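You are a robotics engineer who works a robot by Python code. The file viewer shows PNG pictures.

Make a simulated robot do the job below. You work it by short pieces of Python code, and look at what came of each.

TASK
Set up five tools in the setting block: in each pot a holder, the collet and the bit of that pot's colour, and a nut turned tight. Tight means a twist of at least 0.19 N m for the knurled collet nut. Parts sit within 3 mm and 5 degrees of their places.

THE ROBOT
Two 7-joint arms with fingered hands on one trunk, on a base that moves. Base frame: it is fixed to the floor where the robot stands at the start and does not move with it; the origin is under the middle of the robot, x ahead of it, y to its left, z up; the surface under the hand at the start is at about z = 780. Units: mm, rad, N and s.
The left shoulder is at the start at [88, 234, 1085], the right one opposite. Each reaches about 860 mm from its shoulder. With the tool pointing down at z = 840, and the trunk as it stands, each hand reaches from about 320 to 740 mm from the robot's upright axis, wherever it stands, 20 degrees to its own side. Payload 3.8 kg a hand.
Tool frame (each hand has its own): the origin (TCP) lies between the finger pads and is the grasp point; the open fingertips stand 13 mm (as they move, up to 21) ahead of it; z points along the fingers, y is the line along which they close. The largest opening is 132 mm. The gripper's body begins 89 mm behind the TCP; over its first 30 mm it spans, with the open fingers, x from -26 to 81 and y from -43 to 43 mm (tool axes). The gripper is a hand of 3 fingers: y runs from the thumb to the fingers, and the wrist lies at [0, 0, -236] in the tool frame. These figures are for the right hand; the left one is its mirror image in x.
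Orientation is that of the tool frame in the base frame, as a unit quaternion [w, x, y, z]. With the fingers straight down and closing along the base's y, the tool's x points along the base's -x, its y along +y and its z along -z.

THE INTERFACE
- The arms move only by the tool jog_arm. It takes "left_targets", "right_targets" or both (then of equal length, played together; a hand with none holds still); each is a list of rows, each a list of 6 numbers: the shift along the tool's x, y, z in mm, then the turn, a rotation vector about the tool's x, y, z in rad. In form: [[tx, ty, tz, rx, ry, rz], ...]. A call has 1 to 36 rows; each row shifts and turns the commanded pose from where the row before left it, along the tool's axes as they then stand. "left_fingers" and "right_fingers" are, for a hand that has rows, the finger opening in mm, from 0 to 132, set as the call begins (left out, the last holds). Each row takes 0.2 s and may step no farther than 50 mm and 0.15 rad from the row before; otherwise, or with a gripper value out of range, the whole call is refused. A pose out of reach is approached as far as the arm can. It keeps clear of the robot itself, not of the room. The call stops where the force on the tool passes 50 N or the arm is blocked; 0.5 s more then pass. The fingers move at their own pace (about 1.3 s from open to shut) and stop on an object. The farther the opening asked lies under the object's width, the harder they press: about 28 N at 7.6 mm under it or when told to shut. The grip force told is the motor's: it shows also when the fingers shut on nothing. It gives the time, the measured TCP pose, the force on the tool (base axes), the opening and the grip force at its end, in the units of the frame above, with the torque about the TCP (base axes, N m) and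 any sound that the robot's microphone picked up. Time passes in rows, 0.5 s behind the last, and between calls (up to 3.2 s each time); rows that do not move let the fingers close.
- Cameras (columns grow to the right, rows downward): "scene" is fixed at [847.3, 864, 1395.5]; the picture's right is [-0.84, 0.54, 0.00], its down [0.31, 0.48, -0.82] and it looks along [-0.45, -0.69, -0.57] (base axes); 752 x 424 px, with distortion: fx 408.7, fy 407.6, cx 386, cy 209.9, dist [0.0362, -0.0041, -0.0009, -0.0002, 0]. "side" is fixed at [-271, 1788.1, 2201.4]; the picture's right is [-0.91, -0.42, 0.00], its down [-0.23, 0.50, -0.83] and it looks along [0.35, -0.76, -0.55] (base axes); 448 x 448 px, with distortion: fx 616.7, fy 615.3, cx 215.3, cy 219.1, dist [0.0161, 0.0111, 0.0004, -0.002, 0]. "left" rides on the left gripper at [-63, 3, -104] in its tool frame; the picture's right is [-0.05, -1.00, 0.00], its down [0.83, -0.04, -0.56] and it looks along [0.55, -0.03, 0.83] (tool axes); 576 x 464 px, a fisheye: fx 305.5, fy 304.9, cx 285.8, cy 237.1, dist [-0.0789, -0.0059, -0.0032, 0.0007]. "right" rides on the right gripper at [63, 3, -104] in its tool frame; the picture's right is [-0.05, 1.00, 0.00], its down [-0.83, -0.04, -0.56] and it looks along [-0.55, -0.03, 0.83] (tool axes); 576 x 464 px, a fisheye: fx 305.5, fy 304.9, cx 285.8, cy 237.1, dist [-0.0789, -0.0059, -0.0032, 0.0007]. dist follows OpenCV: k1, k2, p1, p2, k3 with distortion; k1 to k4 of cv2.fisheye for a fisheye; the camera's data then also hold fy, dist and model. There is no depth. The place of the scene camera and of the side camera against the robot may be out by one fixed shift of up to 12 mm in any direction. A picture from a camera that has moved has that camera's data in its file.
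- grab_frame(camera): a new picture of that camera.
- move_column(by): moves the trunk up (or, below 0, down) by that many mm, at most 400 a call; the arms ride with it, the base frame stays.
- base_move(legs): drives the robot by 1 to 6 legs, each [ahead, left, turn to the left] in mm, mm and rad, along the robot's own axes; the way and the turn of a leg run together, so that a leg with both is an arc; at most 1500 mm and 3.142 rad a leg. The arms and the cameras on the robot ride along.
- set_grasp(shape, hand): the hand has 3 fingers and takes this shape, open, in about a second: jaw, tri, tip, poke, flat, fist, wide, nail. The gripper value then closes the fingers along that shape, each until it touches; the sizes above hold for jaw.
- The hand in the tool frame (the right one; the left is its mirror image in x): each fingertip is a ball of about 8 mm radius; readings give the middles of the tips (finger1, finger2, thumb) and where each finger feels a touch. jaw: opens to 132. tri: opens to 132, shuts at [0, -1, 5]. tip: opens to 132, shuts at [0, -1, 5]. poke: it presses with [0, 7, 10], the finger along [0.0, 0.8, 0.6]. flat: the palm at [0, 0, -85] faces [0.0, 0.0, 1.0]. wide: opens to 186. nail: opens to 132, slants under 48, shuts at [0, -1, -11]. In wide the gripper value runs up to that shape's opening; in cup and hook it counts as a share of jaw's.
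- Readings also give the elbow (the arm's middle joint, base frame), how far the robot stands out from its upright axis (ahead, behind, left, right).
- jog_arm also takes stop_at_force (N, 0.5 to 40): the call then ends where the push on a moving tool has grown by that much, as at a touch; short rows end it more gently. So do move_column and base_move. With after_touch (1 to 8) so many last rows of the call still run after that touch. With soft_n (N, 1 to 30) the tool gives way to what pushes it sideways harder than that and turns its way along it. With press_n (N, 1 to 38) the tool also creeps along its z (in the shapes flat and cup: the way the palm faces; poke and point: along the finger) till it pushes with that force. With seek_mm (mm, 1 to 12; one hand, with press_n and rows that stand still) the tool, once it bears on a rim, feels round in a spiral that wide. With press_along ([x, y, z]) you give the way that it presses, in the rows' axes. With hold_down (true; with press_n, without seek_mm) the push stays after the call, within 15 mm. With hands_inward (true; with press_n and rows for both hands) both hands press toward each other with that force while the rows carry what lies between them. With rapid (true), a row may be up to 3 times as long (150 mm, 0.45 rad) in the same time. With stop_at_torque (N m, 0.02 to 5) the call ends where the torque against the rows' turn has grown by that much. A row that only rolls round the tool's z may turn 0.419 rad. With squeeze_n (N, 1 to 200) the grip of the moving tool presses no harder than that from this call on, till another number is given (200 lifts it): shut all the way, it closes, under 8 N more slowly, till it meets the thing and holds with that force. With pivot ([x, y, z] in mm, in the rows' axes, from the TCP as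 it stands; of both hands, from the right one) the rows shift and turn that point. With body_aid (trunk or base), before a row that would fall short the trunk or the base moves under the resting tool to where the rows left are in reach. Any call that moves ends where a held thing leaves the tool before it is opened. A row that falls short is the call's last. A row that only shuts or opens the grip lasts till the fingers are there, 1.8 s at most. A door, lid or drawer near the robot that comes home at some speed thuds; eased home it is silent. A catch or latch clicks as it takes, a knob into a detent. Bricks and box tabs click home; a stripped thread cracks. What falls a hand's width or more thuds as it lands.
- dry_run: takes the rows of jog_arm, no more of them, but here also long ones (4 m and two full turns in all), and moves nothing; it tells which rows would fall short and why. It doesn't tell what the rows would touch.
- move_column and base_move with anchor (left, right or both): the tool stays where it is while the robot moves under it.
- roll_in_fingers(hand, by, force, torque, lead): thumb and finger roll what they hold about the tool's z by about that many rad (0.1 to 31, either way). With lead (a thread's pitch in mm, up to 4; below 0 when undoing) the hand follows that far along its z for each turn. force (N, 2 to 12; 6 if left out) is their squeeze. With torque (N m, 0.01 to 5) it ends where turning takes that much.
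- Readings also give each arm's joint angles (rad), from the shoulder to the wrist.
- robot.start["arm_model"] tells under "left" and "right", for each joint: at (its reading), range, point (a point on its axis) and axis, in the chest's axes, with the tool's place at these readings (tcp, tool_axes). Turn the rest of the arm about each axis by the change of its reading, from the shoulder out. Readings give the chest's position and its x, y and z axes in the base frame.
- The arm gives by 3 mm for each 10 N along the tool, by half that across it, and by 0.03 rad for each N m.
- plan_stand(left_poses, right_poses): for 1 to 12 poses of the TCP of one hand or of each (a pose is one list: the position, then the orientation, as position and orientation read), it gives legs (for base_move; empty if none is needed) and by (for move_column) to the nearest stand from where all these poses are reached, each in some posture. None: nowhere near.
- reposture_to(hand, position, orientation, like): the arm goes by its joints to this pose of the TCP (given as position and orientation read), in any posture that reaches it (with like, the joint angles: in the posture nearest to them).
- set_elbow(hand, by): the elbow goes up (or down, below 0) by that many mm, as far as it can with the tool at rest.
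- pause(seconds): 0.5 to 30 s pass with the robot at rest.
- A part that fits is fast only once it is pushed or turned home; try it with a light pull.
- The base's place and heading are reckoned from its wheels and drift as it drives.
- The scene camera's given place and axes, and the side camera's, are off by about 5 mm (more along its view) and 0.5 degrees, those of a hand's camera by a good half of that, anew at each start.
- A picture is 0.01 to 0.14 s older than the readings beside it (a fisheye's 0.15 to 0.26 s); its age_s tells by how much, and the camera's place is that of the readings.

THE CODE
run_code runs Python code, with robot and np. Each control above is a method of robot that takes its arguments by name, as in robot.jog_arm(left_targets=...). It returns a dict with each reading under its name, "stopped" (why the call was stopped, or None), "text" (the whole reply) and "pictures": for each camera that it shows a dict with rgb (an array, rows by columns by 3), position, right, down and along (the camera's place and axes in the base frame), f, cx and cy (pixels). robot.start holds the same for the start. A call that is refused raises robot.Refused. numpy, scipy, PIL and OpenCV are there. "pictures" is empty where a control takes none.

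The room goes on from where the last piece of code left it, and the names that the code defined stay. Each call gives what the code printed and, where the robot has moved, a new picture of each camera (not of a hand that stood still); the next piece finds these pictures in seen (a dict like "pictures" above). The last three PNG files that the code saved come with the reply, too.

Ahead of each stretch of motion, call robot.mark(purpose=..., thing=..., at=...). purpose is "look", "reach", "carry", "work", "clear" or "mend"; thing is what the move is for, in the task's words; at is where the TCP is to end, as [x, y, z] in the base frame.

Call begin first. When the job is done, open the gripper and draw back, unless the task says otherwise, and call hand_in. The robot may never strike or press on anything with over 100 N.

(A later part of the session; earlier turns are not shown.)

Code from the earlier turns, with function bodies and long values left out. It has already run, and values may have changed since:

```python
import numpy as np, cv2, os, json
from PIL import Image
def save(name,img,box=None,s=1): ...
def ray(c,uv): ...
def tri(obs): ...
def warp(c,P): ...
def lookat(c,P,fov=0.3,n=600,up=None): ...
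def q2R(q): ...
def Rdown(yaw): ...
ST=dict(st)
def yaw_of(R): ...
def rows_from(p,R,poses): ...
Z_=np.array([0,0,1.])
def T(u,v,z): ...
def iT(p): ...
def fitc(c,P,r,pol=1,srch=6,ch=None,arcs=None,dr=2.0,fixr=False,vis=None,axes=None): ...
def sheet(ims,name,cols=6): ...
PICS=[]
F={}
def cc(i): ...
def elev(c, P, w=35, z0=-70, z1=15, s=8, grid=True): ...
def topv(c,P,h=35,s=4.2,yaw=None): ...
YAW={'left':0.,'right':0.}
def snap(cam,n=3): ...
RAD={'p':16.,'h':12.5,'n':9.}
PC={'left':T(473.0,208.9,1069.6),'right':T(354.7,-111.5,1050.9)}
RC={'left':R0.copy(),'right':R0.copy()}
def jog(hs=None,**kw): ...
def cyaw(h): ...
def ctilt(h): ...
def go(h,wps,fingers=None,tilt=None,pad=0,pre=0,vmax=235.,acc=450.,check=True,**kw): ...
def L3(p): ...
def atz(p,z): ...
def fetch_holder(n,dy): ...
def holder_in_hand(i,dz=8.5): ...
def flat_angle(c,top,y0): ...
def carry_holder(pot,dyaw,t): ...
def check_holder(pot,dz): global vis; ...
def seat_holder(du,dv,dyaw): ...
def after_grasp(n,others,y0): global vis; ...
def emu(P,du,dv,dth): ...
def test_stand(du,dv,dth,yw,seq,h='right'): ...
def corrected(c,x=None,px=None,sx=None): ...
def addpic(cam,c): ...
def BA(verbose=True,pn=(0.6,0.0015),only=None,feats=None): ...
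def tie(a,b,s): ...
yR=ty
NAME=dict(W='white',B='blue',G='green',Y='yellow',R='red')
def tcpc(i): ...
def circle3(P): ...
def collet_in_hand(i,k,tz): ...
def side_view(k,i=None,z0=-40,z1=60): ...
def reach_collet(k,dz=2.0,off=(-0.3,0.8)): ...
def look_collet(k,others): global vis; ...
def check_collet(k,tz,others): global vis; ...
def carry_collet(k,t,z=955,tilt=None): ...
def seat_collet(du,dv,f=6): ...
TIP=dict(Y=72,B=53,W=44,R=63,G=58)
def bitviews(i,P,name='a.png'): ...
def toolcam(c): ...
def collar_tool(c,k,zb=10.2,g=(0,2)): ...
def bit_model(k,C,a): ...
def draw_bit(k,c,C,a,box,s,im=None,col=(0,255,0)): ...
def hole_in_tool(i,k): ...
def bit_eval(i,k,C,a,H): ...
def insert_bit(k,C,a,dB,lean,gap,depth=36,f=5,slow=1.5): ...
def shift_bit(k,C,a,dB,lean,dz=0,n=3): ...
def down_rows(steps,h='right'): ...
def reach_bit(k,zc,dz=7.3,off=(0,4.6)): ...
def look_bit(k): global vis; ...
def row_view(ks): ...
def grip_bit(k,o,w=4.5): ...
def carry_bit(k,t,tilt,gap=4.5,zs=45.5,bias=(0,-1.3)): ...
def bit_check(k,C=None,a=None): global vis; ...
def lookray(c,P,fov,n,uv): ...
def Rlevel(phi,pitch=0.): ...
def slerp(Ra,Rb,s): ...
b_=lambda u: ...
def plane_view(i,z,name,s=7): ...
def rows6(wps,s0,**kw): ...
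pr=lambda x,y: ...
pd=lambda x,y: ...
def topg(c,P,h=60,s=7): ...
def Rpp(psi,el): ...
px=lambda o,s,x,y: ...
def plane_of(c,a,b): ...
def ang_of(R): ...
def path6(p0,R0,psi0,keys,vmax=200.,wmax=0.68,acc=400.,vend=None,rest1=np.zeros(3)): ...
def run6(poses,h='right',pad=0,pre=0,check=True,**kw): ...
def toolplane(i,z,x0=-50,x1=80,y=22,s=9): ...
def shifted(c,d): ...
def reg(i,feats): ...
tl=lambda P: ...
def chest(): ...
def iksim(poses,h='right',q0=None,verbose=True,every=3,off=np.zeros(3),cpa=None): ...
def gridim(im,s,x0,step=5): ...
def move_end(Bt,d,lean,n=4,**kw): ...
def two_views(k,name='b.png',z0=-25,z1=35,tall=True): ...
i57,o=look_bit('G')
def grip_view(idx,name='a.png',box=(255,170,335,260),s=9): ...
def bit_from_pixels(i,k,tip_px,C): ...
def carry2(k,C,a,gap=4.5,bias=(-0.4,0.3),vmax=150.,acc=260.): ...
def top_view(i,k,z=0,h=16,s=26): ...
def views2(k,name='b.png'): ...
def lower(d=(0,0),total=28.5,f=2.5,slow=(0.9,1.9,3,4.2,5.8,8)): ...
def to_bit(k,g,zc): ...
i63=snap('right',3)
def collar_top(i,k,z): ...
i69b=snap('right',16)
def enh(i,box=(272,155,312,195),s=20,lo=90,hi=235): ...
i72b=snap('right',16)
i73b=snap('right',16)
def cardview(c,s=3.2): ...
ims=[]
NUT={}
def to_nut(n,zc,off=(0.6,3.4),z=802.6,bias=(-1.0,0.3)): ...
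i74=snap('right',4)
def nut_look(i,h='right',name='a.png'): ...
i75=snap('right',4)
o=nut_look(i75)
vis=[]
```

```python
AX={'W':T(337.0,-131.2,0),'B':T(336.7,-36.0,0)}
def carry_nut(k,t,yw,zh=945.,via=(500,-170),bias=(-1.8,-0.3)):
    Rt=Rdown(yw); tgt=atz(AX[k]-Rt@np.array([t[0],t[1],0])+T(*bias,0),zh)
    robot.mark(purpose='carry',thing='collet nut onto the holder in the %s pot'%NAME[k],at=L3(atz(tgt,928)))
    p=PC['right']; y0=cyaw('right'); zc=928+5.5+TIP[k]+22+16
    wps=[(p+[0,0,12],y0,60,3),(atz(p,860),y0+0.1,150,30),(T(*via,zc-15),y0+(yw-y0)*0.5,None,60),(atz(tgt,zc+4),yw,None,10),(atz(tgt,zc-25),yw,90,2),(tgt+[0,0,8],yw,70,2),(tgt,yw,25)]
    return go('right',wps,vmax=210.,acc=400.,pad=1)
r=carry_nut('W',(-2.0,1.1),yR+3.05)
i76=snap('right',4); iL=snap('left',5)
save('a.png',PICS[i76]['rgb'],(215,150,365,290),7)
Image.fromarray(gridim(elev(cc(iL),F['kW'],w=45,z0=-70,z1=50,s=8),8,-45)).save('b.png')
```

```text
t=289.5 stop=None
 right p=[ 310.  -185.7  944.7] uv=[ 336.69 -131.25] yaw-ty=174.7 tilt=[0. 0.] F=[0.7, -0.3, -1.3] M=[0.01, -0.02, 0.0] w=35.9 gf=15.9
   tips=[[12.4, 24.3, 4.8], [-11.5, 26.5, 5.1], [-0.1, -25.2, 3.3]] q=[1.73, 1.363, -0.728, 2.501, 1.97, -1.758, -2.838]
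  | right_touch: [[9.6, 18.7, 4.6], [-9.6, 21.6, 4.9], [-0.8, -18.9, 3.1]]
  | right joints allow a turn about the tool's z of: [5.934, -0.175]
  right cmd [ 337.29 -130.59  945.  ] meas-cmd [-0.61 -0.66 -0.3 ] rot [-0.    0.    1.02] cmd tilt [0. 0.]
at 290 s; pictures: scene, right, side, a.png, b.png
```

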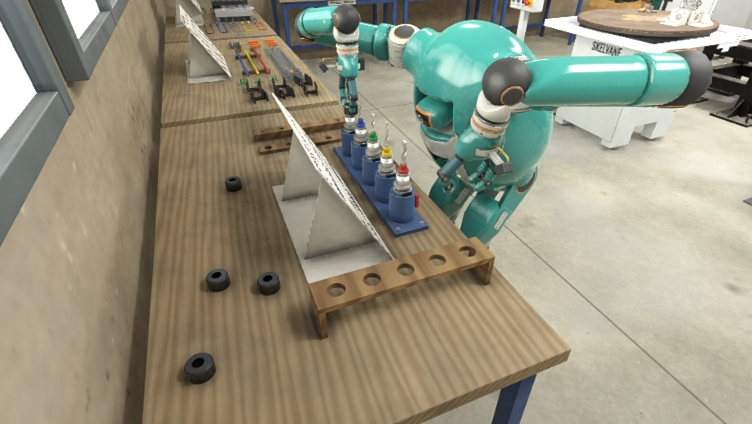

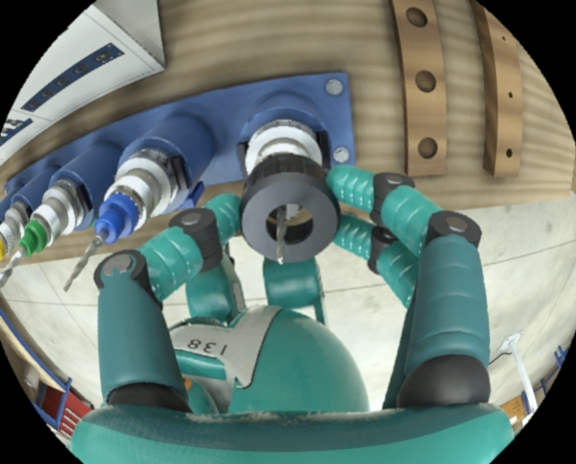

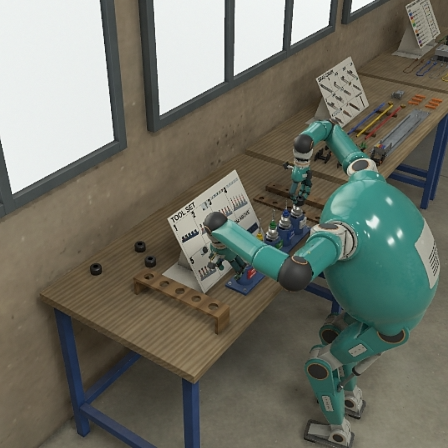

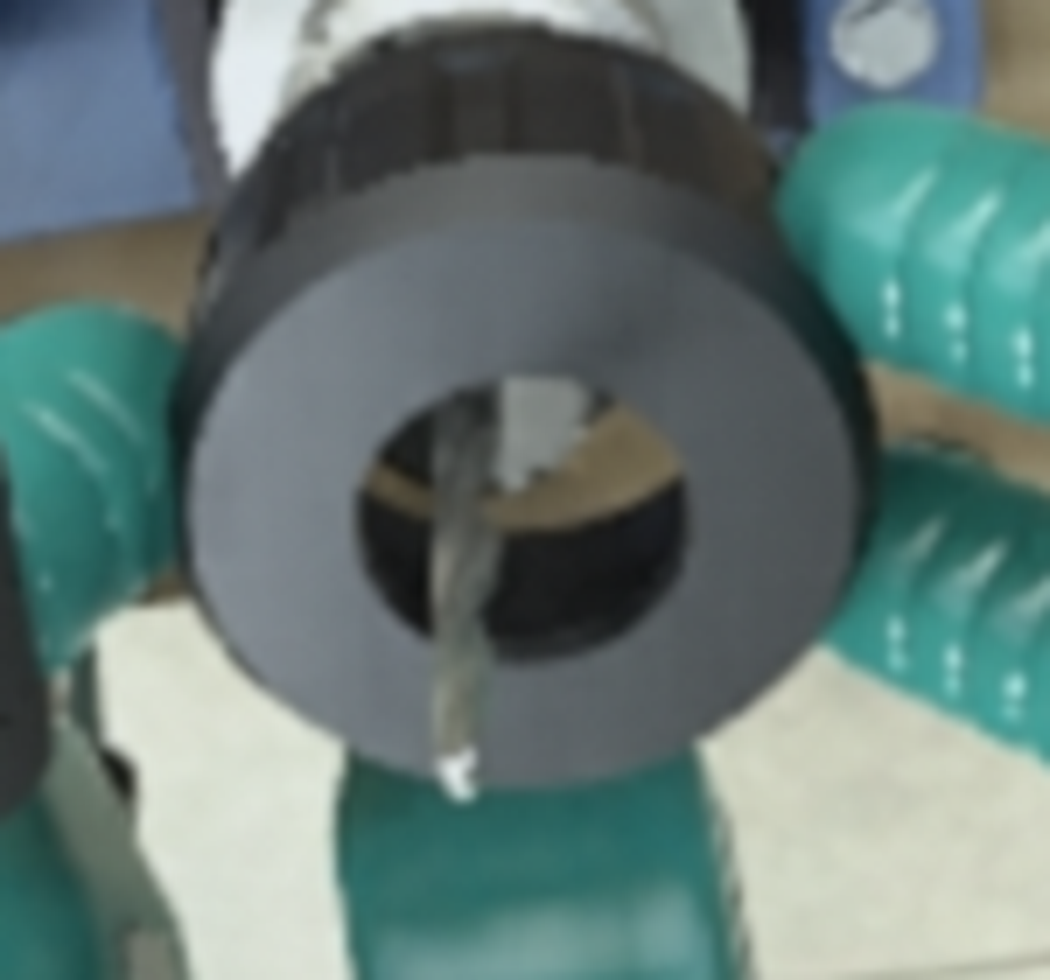

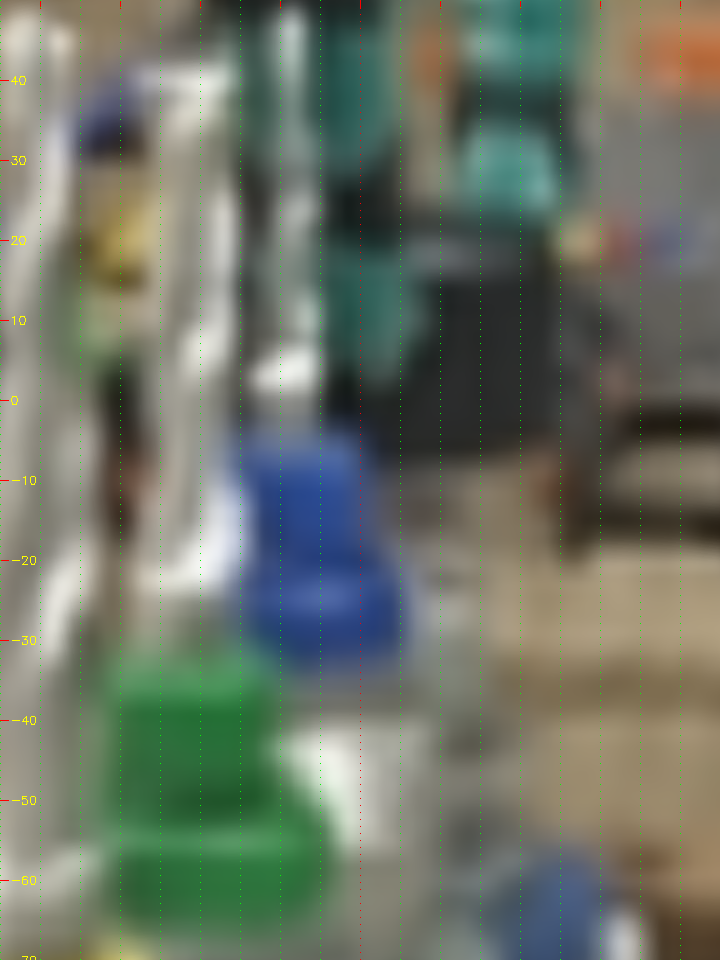

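```python
def onplane_tool(i,pix,z):
    tc=toolcam(PICS[i]); d=ray(tc,pix); o=np.array(tc['position']); return o+d*(z-o[2])/d[2]
def nut_over(i,k,h='right',zn=-4.6,name='a.png',ax=None):
    p,R=tcpc(i); z=0.5*(p[2]+ST[h+'_position'][2]); tc=toolcam(PICS[i]); sg=1 if h=='right' else -1
    o=fitc(tc,[-1.5*sg,2.6,zn],19,-1 ,srch=0,arcs=None)[0] if False else fitc(tc,[-1.5*sg,2.6,zn],9.3,1,srch=3,fixr=True)[0]
    print('z',round(z,1),'nut hole',o)
    # the block's features in this picture tell where the holder's axis is in the tool frame
    return o,z
o,z=nut_over(i76,'W')
for zz in (-32.8,-31,): print('tip',onplane_tool(i76,px((215,150),7,458,785),zz))
def tool_top(i,z,c=(0,2),h=32,s=13):
    t=np.arange(h,-h,-1/s); X,Y=np.meshgrid(t+c[0],-t+c[1],indexing='ij'); im=warp(toolcam(PICS[i]),np.stack([X,Y,np.full_like(X,z)],-1)).copy()
    for x in range(-30,31,5):
        a=int((h+c[0]-x)*s); b=int((x-c[1]+h)*s); col=(255,0,0) if x==0 else (255,255,0)
        if 0<=a<len(im): im[a,::7]=col
        if 0<=b<len(im): im[::7,b]=col
    return im
sheet([tool_top(i76,z-939.6),tool_top(i76,z-885)],'a.png',2)
vis=[]; c=cc(i76)
for n,P_,rr in (('r0',F['r0'],11.3),('r1',F['r1'],11.3)):
    P,rr,u,rms=fitc(c,P_,rr,1,srch=7,vis=vis); print(n,iT(P-F[n]),rr,rms)
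print(iT(tcpc(i76)[0])); print({k:iT(F[k]) for k in F if k[-1]=='W'},RAD)
```

```text
z 945.0 nut hole [-1.71  2.76 -4.6 ]
tip [  2.28  -0.14 -32.8 ]
tip [  0.86  -0.25 -31.  ]
r0 [1.85 0.07 0.  ] 11.283578991945209 0.14520192024204606
r1 [1.97 0.14 0.  ] 11.347157676732682 0.14571079946313334
[ 336.81 -129.78  945.25]
{'cW': array([ 509.95, -265.37,  816.43]), 'pW': array([ 337.09, -130.65,  867.63]), 'bW': array([ 442.7, -372.1,  823. ]), 'tW': array([ 337.03, -130.65,  913.46]), 'kW': array([ 336.26, -130.94,  928.13])} {'p': 16.0, 'h': 12.5, 'n': 9.0, 't': 12.7, 'r': 11.0}
at 290 s; pictures: a.png
```

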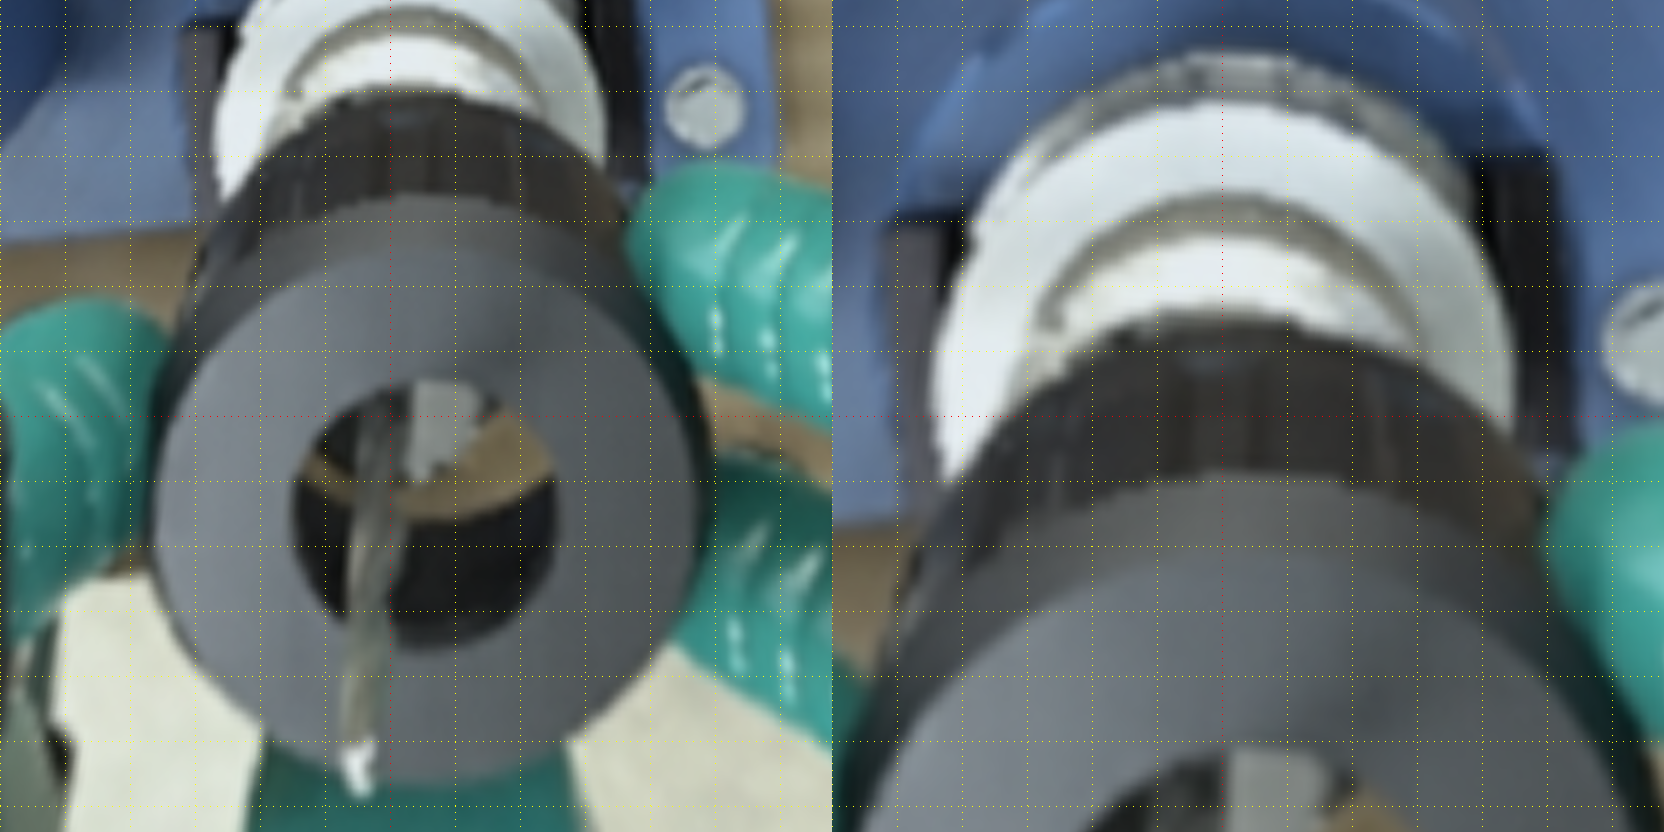

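```python
p,R=PC['right'],RC['right']
poses=[(p+T(3.4*a,2.5*a,-z),R) for a,z in [(0.5,0.3),(1,1),(1,2.5),(1,4.5),(1,7),(1,9.5),(1,12),(1,14),(1,16),(1,18),(1,20),(1,22)]]
r=run6(poses,stop_at_force=4)
i77=snap('right',4); iL=snap('left',5); o,z=nut_over(i77,'W')
sheet([tool_top(i77,z-939.6),tool_top(i77,z-885)],'a.png',2)
Image.fromarray(gridim(elev(cc(iL),F['kW'],w=45,z0=-70,z1=50,s=8),8,-45)).save('b.png')
```

```text
t=292.1 stop=stopped in row 11 (right hand): the force on the tool changed by as much as was asked; the commanded pose now lies on the row's line, as far along as the tool got
 right p=[ 315.6 -185.7  930.5] uv=[ 342.21 -130.31] yaw-ty=174.7 tilt=[-1.98  0.26] F=[0.0, -0.3, -0.2] M=[-0.06, 0.0, 0.0] w=36.2 gf=16.3
   tips=[[12.4, 24.3, 4.8], [-11.5, 26.5, 5.1], [0.2, -26.0, 2.5]] q=[1.695, 1.349, -0.749, 2.501, 1.915, -1.747, -2.845]
  | right_touch: [[9.9, 18.3, 4.5], [-10.9, 20.8, 5.0], [-0.7, -18.5, 2.9]]
  | right joints allow a turn about the tool's z of: [5.934, -0.175]
  | stopped in row 11 (right hand): the force on the tool changed by as much as was asked; the commanded pose now lies on the row's line, as far along as the tool got
  right cmd [ 340.69 -128.09  930.5 ] meas-cmd [ 1.52 -2.23  0.  ] rot [-1.98  0.26  1.02] cmd tilt [0. 0.]
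z 930.4 nut hole [-1.51  2.89 -4.6 ]
at 292 s; pictures: scene, right, side, a.png, b.png
```

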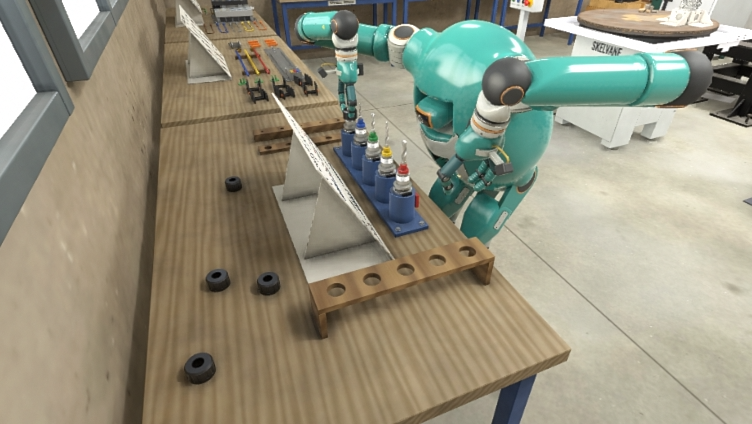

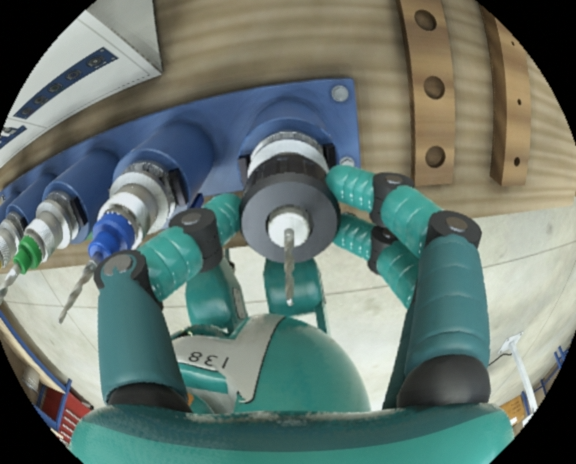

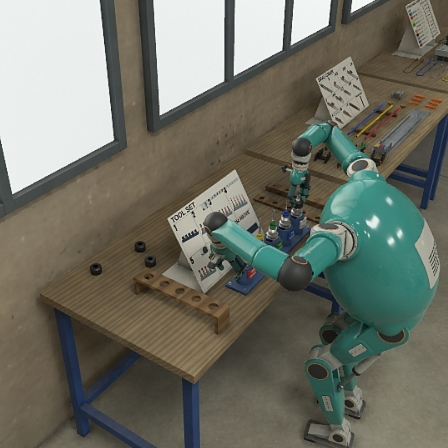

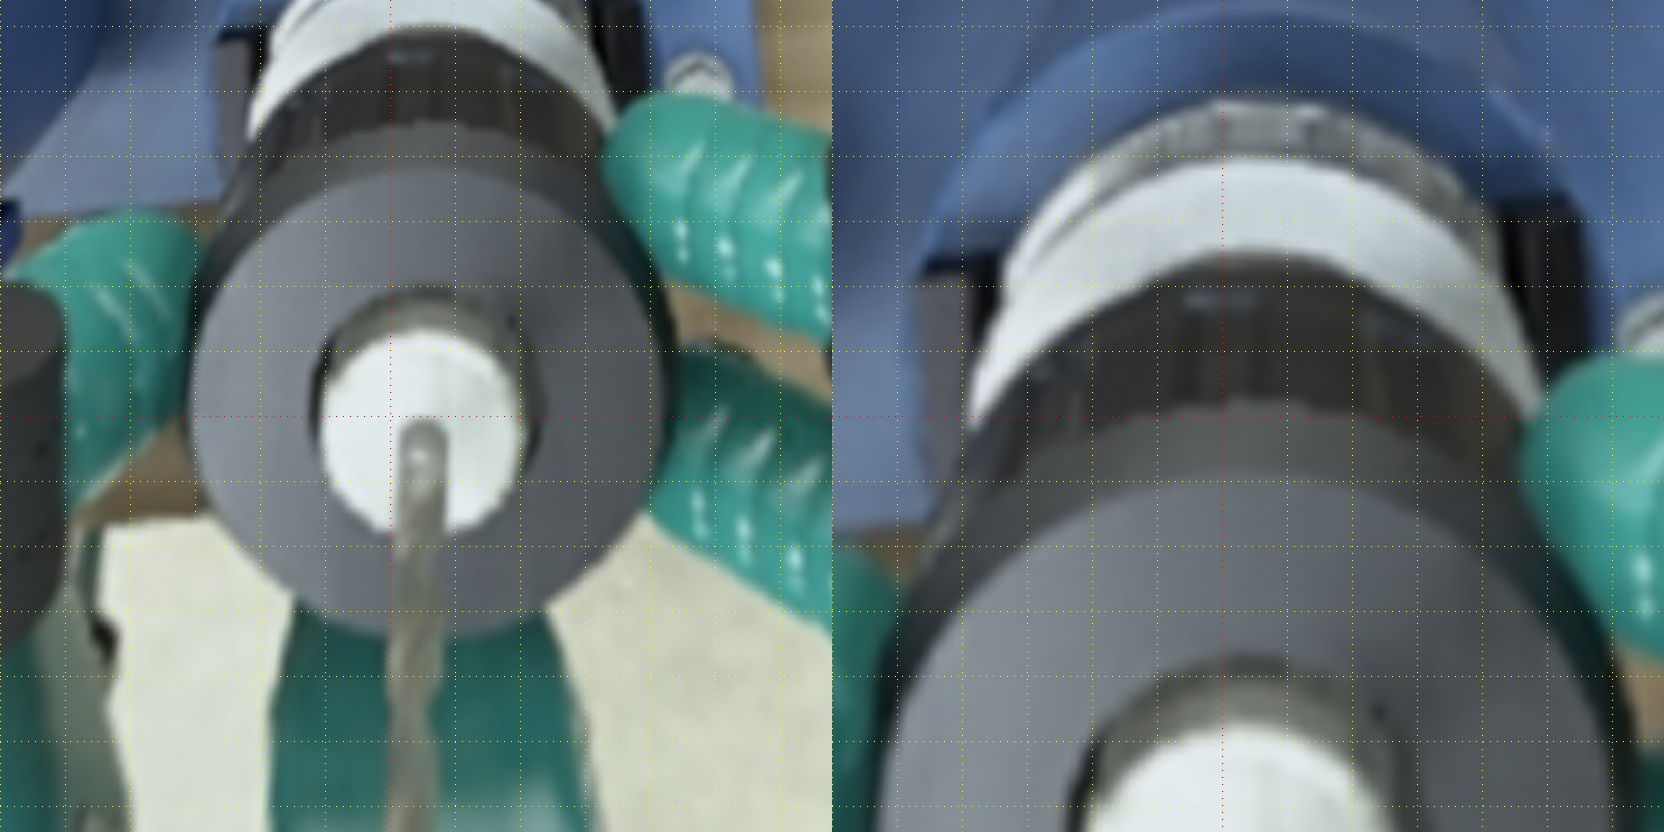

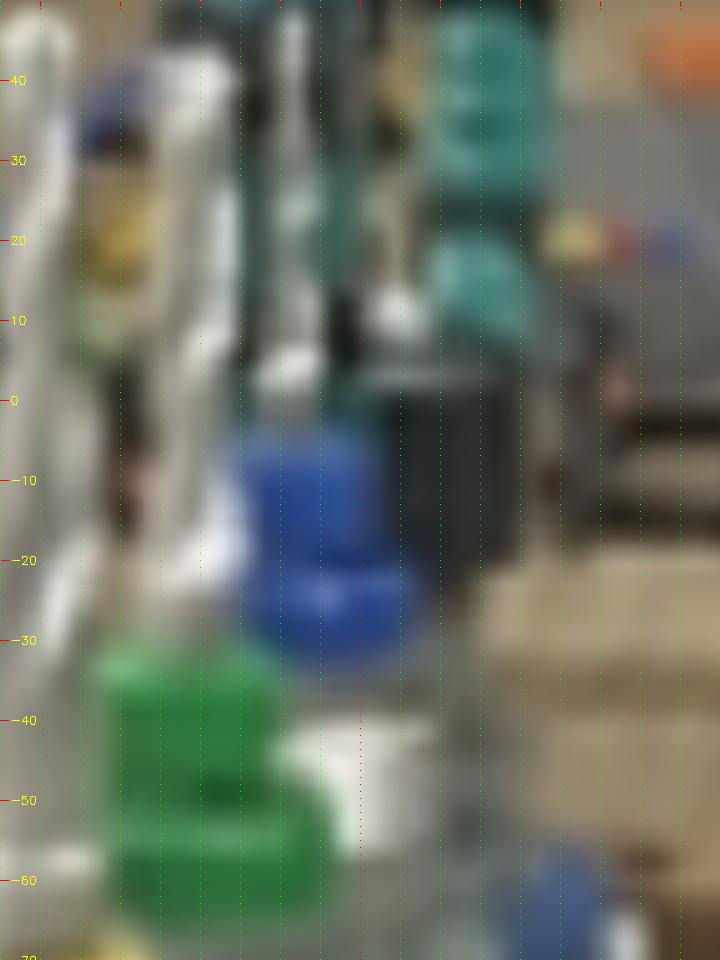

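```python
piv=[-2.1,1.3,0.]
print(robot.dry_run(right_targets=[[0,0,2.,0,0,2.8],[0,0,2.,0,0,2.8]])['text'][:200])
robot.mark(purpose='work',thing='collet nut in the white pot: screw it on',at=L3(PC['right']-[0,0,3]))
rows=[[0,0,0,0,0,a] for a in [0.0,0.08]+[0.165]*33+[0.08]]
r=jog(right_targets=rows,pivot=piv,press_n=4,stop_at_torque=0.22,squeeze_n=10)
print(r['text'])
i78=snap('right',4); o,z=nut_over(i78,'W')
sheet([tool_top(i77,930.4-939.6),tool_top(i78,z-939.6)],'a.png',2)
```

```text
every row is in reach
right fingertips at the last pose, as now bent (base frame): [[335.0, -200.0, 921.0], [314.0, -212.0, 921.0], [303.0, -160.0, 923.0]]
t=299.7 stop=None
 right p=[ 313.2 -183.5  929.9] uv=[ 339.47 -128.55] yaw-ty=-146.4 tilt=[-2.79  3.5 ] F=[-0.3, -0.9, 1.6] M=[-0.06, -0.01, 0.07] w=35.6 gf=9.7
   tips=[[12.4, 24.3, 4.8], [-11.5, 26.5, 5.1], [0.2, -25.6, 4.6]] q=[1.976, 1.454, -1.094, 2.519, 1.927, -1.566, 2.7]
  | right_touch: [[9.1, 19.5, 5.6], [-11.1, 20.1, 4.9], [-1.9, -18.7, 3.5]]
  | right joints allow a turn about the tool's z of: [0.175, -5.76]
  right cmd [ 340.69 -128.09  929.9 ] meas-cmd [-1.22 -0.46  0.  ] rot [-2.79  3.5  -0.52] cmd tilt [ 0. -0.]
time_s: 299.7
left_position: [354.3, 366.5, 968.0]
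left_orientation: [-0.123, -0.641, 0.75, -0.106]
left_contact_force: [0.2, 0.1, -0.6]
left_moment: [-0.01, -0.02, 0.02]
left_grip_width: 46.2
left_finger_force: 0.0
left_shape: jaw
left_fingertips: [[-11.6, 30.6, 4.5], [11.8, 30.9, 4.9], [0.1, -31.6, 3.7]]
left_joint angles: [1.936, 2.072, -1.323, 2.072, -0.922, 1.492, 0.286]
left_elbow: [82.7, 544.2, 1174.8]
right_position: [313.2, -183.5, 929.9]
right_orientation: [0.001, 0.978, 0.208, 0.002]
right_contact_force: [-0.3, -0.9, 1.6]
right_moment: [-0.06, -0.01, 0.07]
right_grip_width: 35.6
right_finger_force: 9.7
right_shape: tip
right_fingertips: [[12.4, 24.3, 4.8], [-11.5, 26.5, 5.1], [0.2, -25.6, 4.6]]
right_touch: [[9.1, 19.5, 5.6], [-11.1, 20.1, 4.9], [-1.9, -18.7, 3.5]]
right_joint angles: [1.976, 1.454, -1.094, 2.519, 1.927, -1.566, 2.7]
right_elbow: [277.2, -480.6, 1158.2]
right joints allow a turn about the tool's z of: [0.175, -5.76]
trunk travel left (down, up): [-375.0, 106.0]
robot x, y, heading: [-5.5, 2.3, 0.01]
stands out: [435.0, 280.0, 618.0, 548.0]
chest position: [35.1, 1.5, 1073.5]
chest axes: [[0.8929, 0.0088, -0.4501], [-0.0097, 1.0, 0.0002], [0.4501, 0.0042, 0.893]]
z 929.5 nut hole [-0.56  2.54 -4.6 ]
at 300 s; pictures: scene, right, side, a.png
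```

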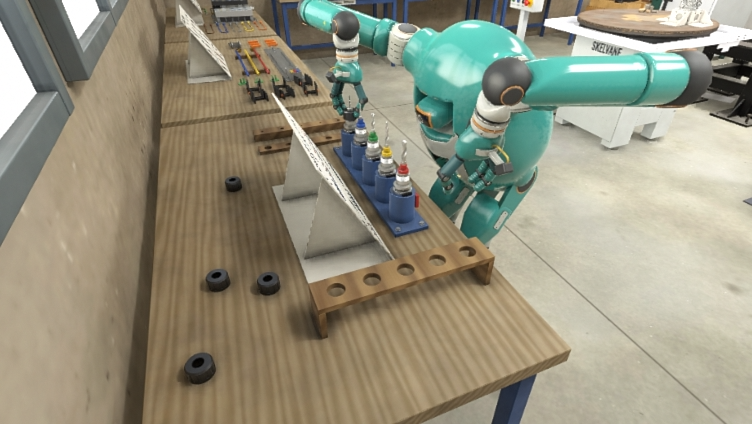

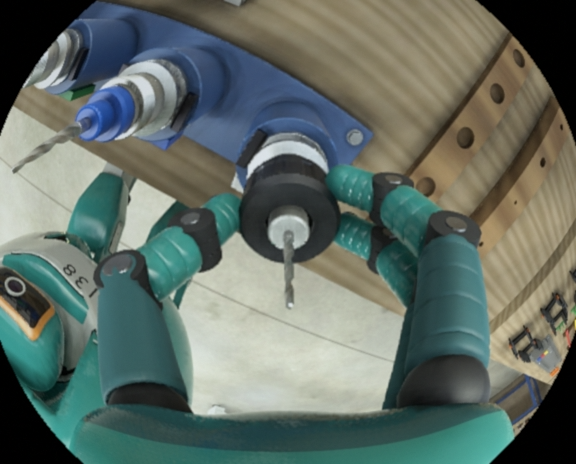

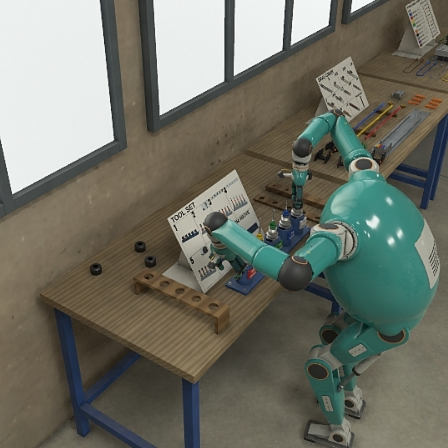

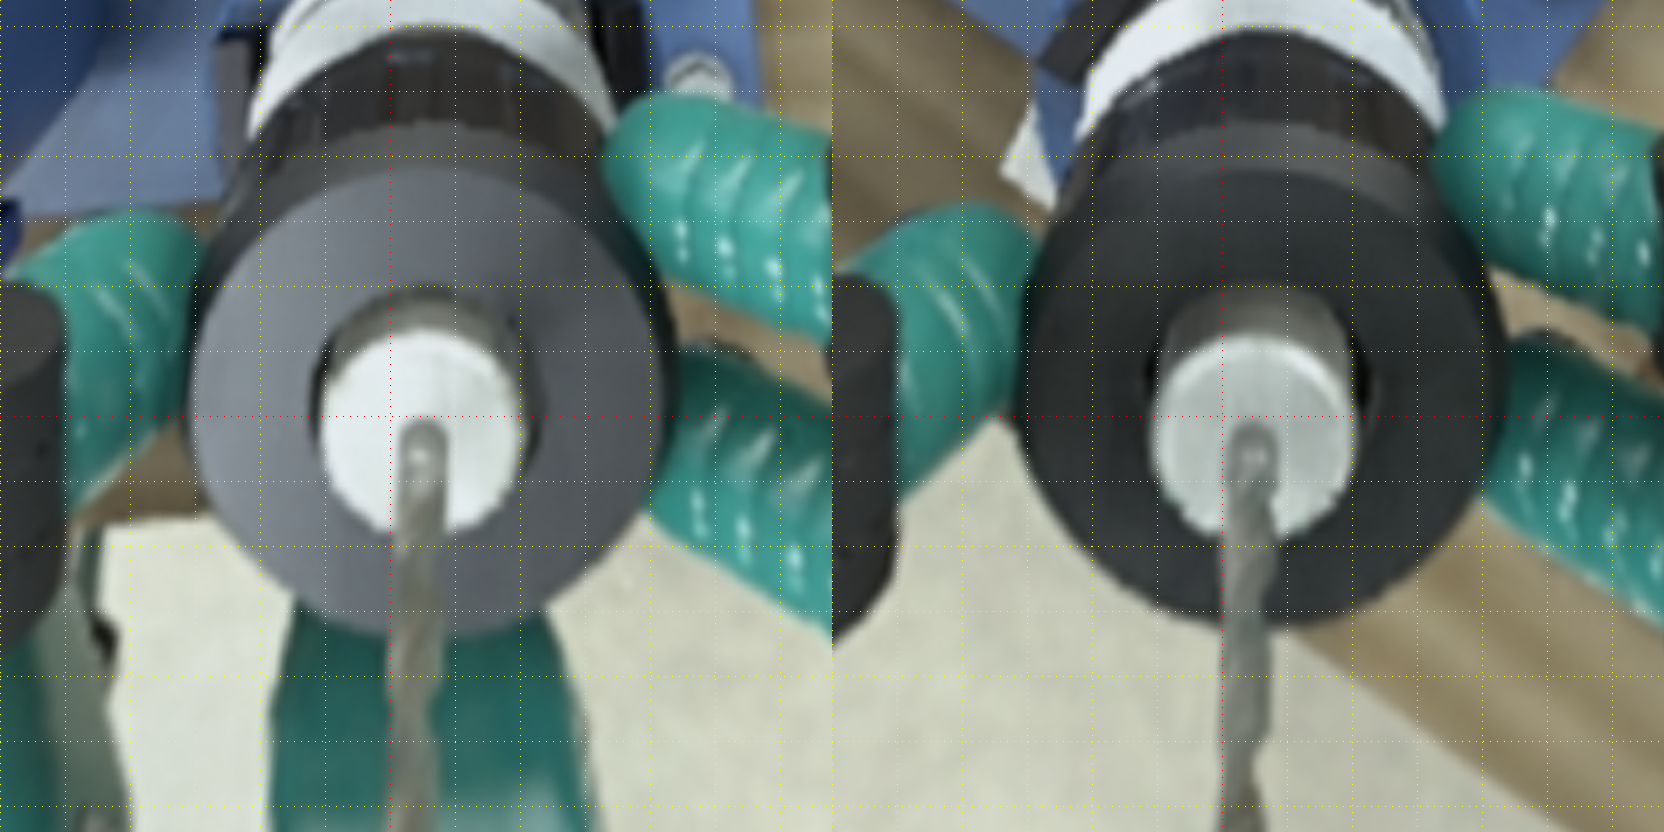

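```python
def resync(h='right'):
    PC[h]=np.array(ST[h+'_position']); RC[h]=q2R(ST[h+'_orientation']); YAW[h]=yaw_of(RC[h])
def wind_back(total,h='right',w=48,piv=None):
    n=int(np.ceil(total/0.415))+1; prof=np.ones(n); prof[0]=prof[-1]=0.5; prof*=total/prof.sum()
    rows=[[0.]*6]*2+[[0,0,0,0,0,-float(a)] for a in prof]
    return jog(**{h+'_targets':rows,h+'_fingers':w},pivot=piv)
def screw(total,h='right',step=0.18,tq=0.22,sq=10,piv=None,pre=3,press=3,w=28):
    n=min(36-pre,int(np.ceil(total/step))+1); prof=np.ones(n); prof[0]=prof[-1]=0.5; prof*=total/prof.sum()
    rows=[[0.]*6]*pre+[[0,0,0,0,0,float(a)] for a in prof]
    q0=ST[h+'_joint angles'][6]
    r=jog(**{h+'_targets':rows,h+'_fingers':w},pivot=piv,press_n=press,stop_at_torque=tq,squeeze_n=sq); print('q7 went',r[h+'_joint angles'][6]-q0); return r
r=wind_back(5.6,piv=piv)
i79=snap('right',3); save('b.png',PICS[i79]['rgb'],(200,140,380,320),5)
```

```text
t=304.1 stop=None
 right p=[ 313.7 -183.7  928.7] uv=[ 340.   -128.66] yaw-ty=174.6 tilt=[4.49 3.44] F=[-0.4, 0.4, 0.0] M=[0.02, -0.01, 0.0] w=47.0 gf=0.0
   tips=[[12.2, 31.5, 3.8], [-11.8, 32.3, 6.2], [-0.2, -32.9, 3.3]] q=[1.581, 1.274, -0.618, 2.501, 1.89, -1.836, -2.812]
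  | right joints allow a turn about the tool's z of: [5.76, -0.175]
  right cmd [ 340.69 -128.09  929.9 ] meas-cmd [-0.69 -0.57 -1.2 ] rot [ 4.49  3.44 -1.74] cmd tilt [-0. -0.]
at 304 s; pictures: scene, right, side, b.png
```

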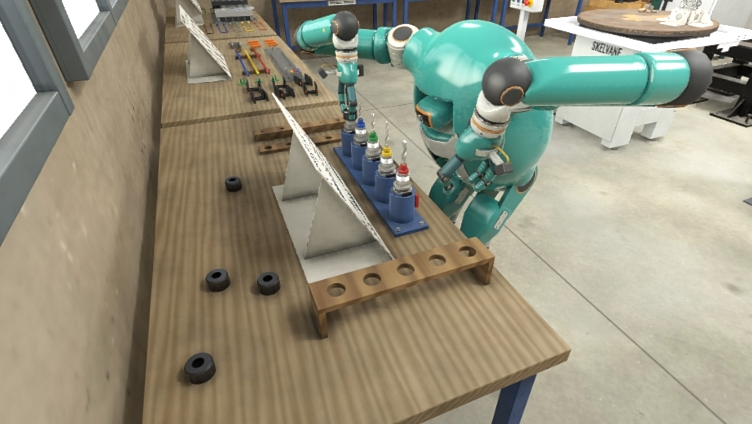

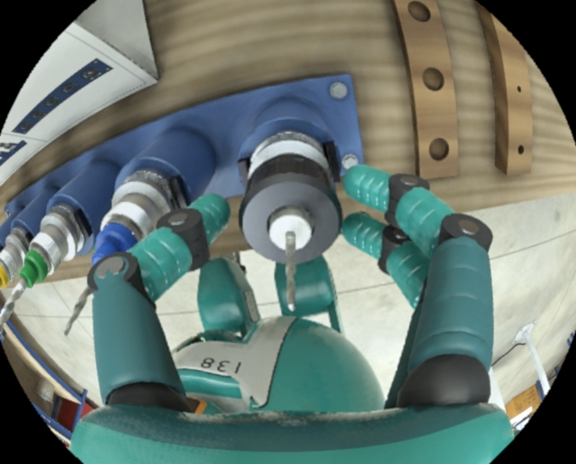

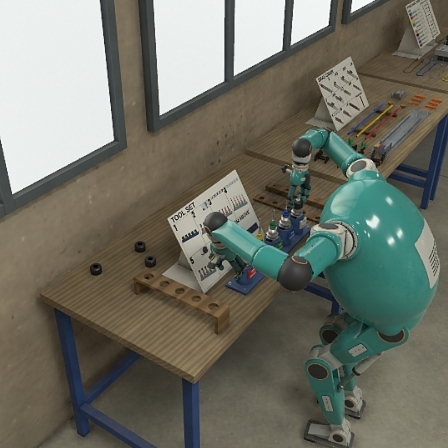

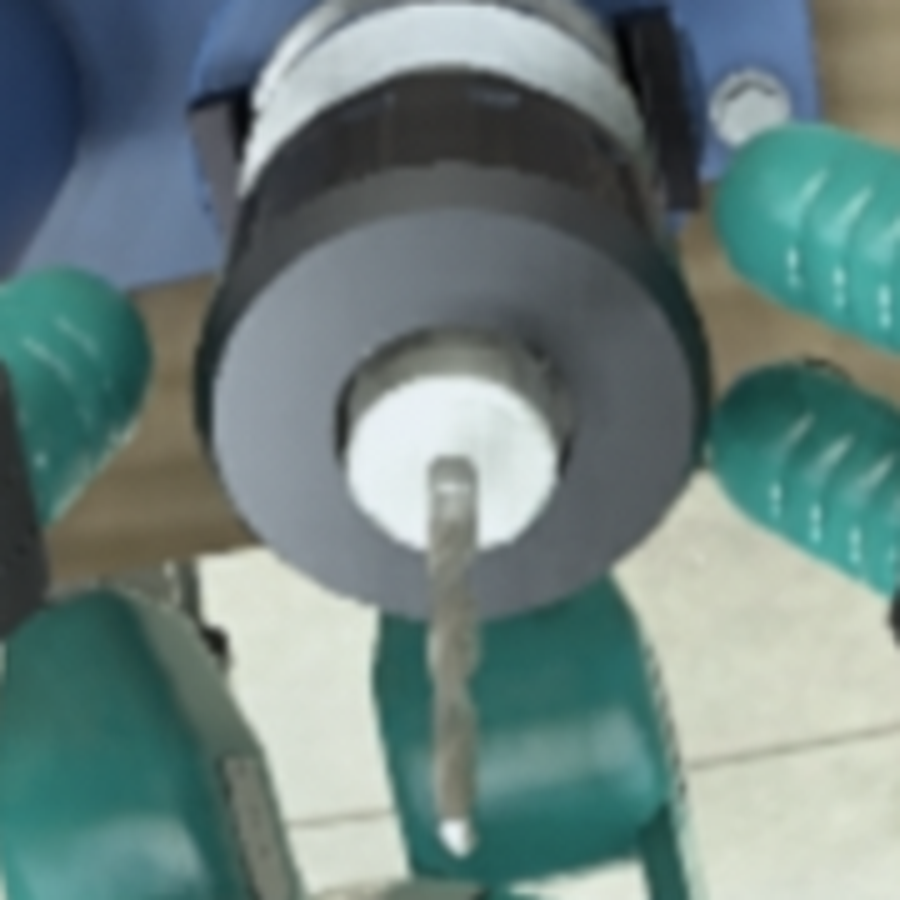

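```python
r=jog(right_targets=[[0.]*6],right_fingers=28,squeeze_n=10)
r=screw(5.6,step=0.165,piv=piv,pre=0)
i80=snap('right',4); o,z=nut_over(i80,'W')
sheet([tool_top(i78,929.5-939.6),tool_top(i80,929.5-939.6)],'a.png',2)
```

```text
t=305.3 stop=None
 right p=[ 313.6 -184.   928.2] uv=[ 339.95 -128.97] yaw-ty=174.6 tilt=[2.51 3.7 ] F=[-0.2, -0.3, -0.3] M=[0.01, 0.01, -0.02] w=35.9 gf=6.4
   tips=[[12.6, 24.2, 5.0], [-12.2, 27.4, 5.1], [0.6, -26.3, 4.3]] q=[1.58, 1.274, -0.618, 2.503, 1.888, -1.836, -2.812]
  | left_mean force: [0.08, -0.26, 0.14]
  | right_mean force: [-0.44, -0.72, 0.01]
  | right_touch: [[9.0, 19.6, 5.0], [-8.2, 22.5, 5.5], [-0.2, -18.8, 3.5]]
  | right joints allow a turn about the tool's z of: [5.76, -0.175]
  right cmd [ 340.69 -128.09  929.9 ] meas-cmd [-0.74 -0.88 -1.7 ] rot [ 2.51  3.7  -1.74] cmd tilt [-0. -0.]
t=312.7 stop=None
 right p=[ 312.9 -182.2  925.6] uv=[ 338.96 -127.31] yaw-ty=-146.4 tilt=[-1.54 -2.37] F=[0.3, 0.0, 3.1] M=[0.03, 0.01, 0.03] w=35.0 gf=10.4
   tips=[[12.6, 24.2, 5.0], [-12.2, 27.4, 5.1], [-0.1, -24.9, 5.1]] q=[1.895, 1.428, -1.021, 2.519, 1.909, -1.599, 2.719]
  | right_touch: [[9.6, 19.2, 4.5], [-8.9, 22.4, 5.2], [0.0, -19.1, 4.2]]
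  | right joints allow a turn about the tool's z of: [0.175, -5.76]
  right cmd [ 340.69 -128.09  925.6 ] meas-cmd [-1.73  0.77  0.  ] rot [-1.54 -2.37 -0.52] cmd tilt [-0. -0.]
q7 went 5.531
z 925.5 nut hole [-1.85 -0.69 -4.6 ]
at 313 s; pictures: scene, right, side, a.png
```

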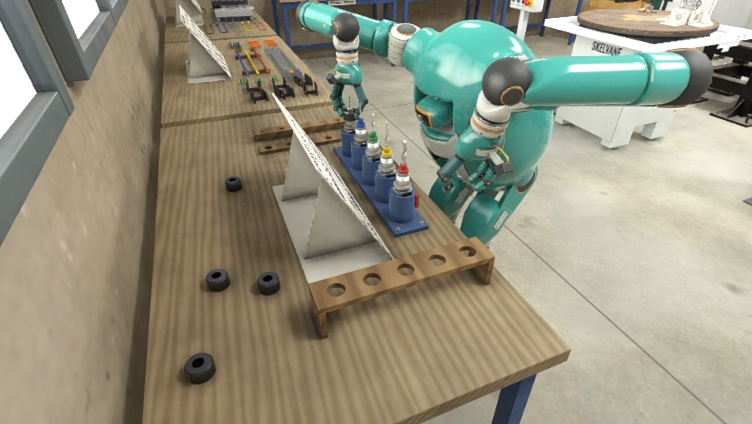

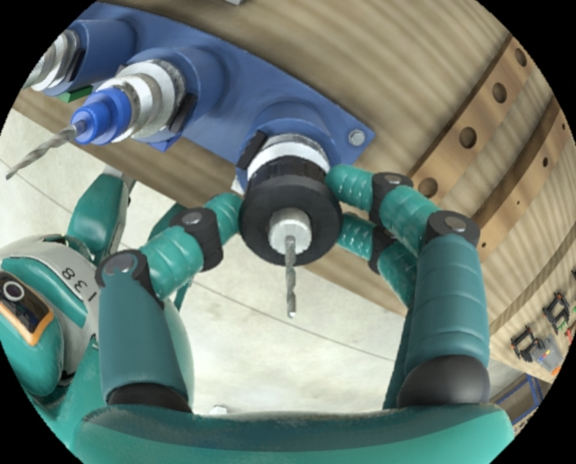

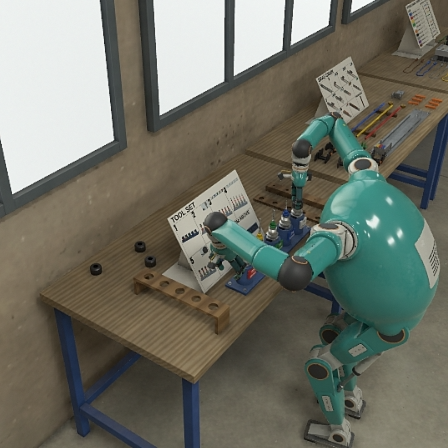

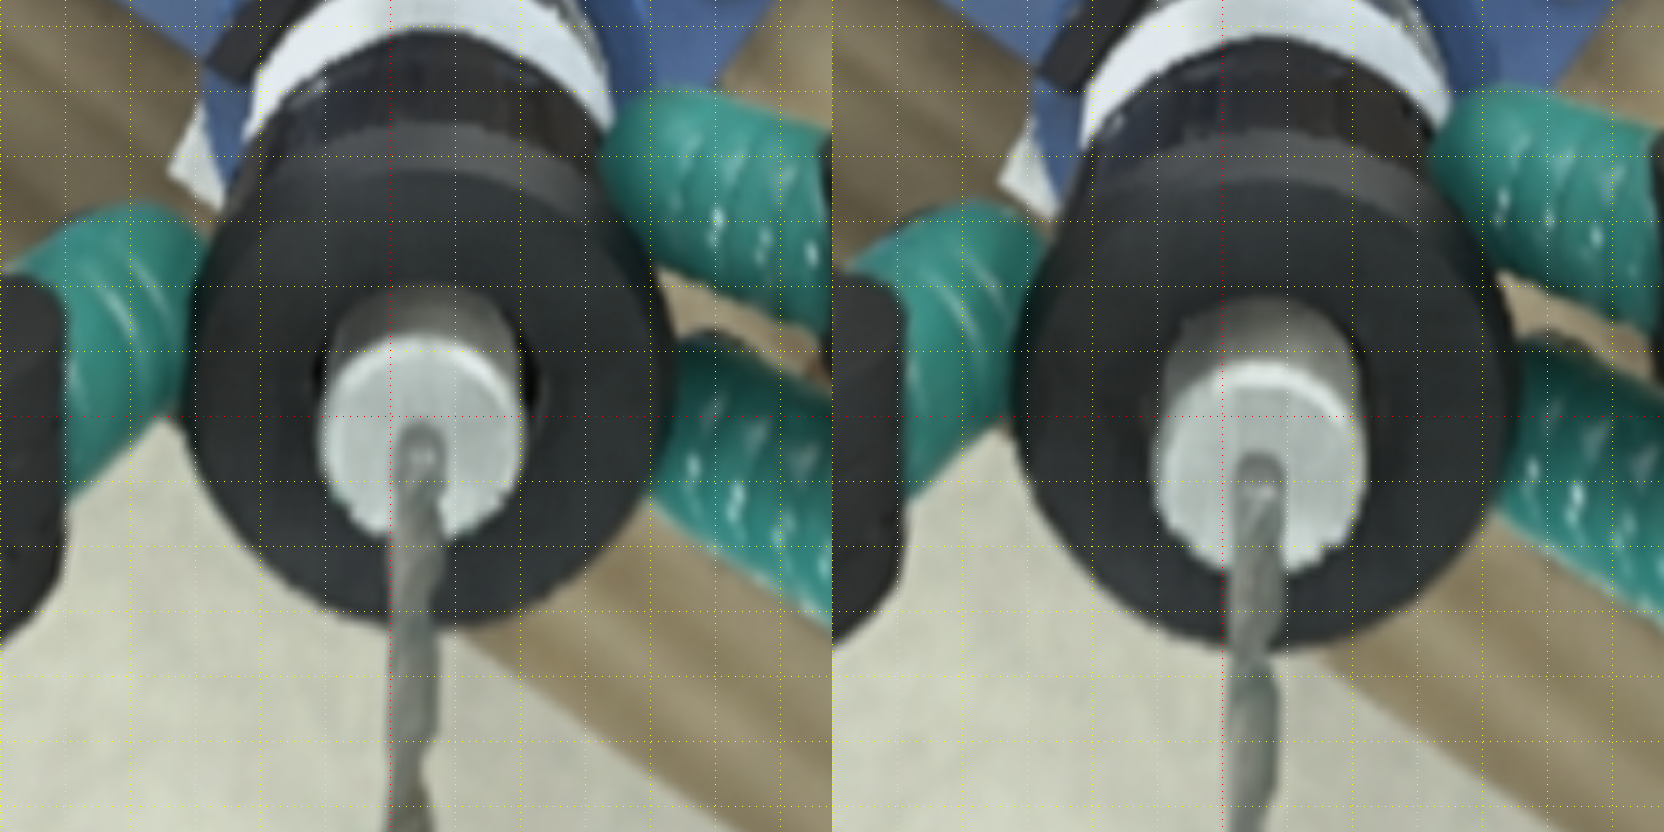

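```python
r=wind_back(5.6,piv=piv)
r=jog(right_targets=[[0.]*6],right_fingers=28,squeeze_n=11)
r=screw(5.25,step=0.15,piv=piv,pre=0,tq=0.14,sq=11,press=2)
i81=snap('right',4)
sheet([tool_top(i80,929.5-939.6),tool_top(i81,929.5-939.6)],'a.png',2)
```

```text
t=317.3 stop=None
 right p=[ 314.7 -182.8  925.5] uv=[ 340.84 -127.61] yaw-ty=174.6 tilt=[0.26 1.98] F=[0.0, 1.1, 0.6] M=[0.0, 0.0, 0.01] w=48.1 gf=0.1
   tips=[[11.8, 32.0, 5.3], [-11.8, 31.5, 5.1], [-0.1, -31.6, 4.5]] q=[1.597, 1.286, -0.653, 2.505, 1.881, -1.815, -2.817]
  | right joints allow a turn about the tool's z of: [5.76, -0.175]
  right cmd [ 340.69 -128.09  925.6 ] meas-cmd [ 0.14  0.48 -0.1 ] rot [ 0.26  1.98 -1.74] cmd tilt [-0. -0.]
t=318.6 stop=None
 right p=[ 314.5 -183.   925.5] uv=[ 340.67 -127.84] yaw-ty=174.3 tilt=[0.53 3.96] F=[-0.2, -1.0, -0.5] M=[0.01, 0.02, 0.02] w=36.4 gf=7.9
   tips=[[11.9, 25.2, 4.6], [-12.4, 26.9, 4.2], [0.1, -26.8, 4.5]] q=[1.597, 1.288, -0.653, 2.505, 1.881, -1.815, -2.813]
  | left_mean force: [-0.21, 0.04, 0.17]
  | right_mean force: [-0.17, -1.03, 0.11]
  | right_touch: [[6.7, 21.3, 5.1], [-9.2, 20.6, 5.4], [-1.0, -18.6, 3.9]]
  | right joints allow a turn about the tool's z of: [5.76, -0.175]
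  right cmd [ 340.69 -128.09  925.6 ] meas-cmd [-0.02  0.25 -0.1 ] rot [0.53 3.97 2.23] cmd tilt [-0. -0.]
t=326.3 stop=None
 right p=[ 311.7 -181.9  922.6] uv=[ 337.73 -127.22] yaw-ty=-126.2 tilt=[-7.07  1.45] F=[-0.1, -0.6, 1.7] M=[0.0, -0.04, 0.08] w=36.3 gf=9.5
   tips=[[11.9, 25.2, 4.6], [-12.4, 26.9, 4.2], [0.5, -26.6, 3.1]] q=[1.878, 1.419, -1.007, 2.525, 1.895, -1.604, 2.381]
  | right_touch: [[7.2, 19.9, 4.6], [-9.9, 21.5, 5.2], [-2.9, -18.8, 2.3]]
  | right joints allow a turn about the tool's z of: [0.524, -5.411]
  right cmd [ 340.69 -128.09  922.6 ] meas-cmd [-2.96  0.87  0.  ] rot [-7.07  1.46 -2.83] cmd tilt [ 0. -0.]
q7 went 5.194
at 326 s; pictures: scene, right, side, a.png
```

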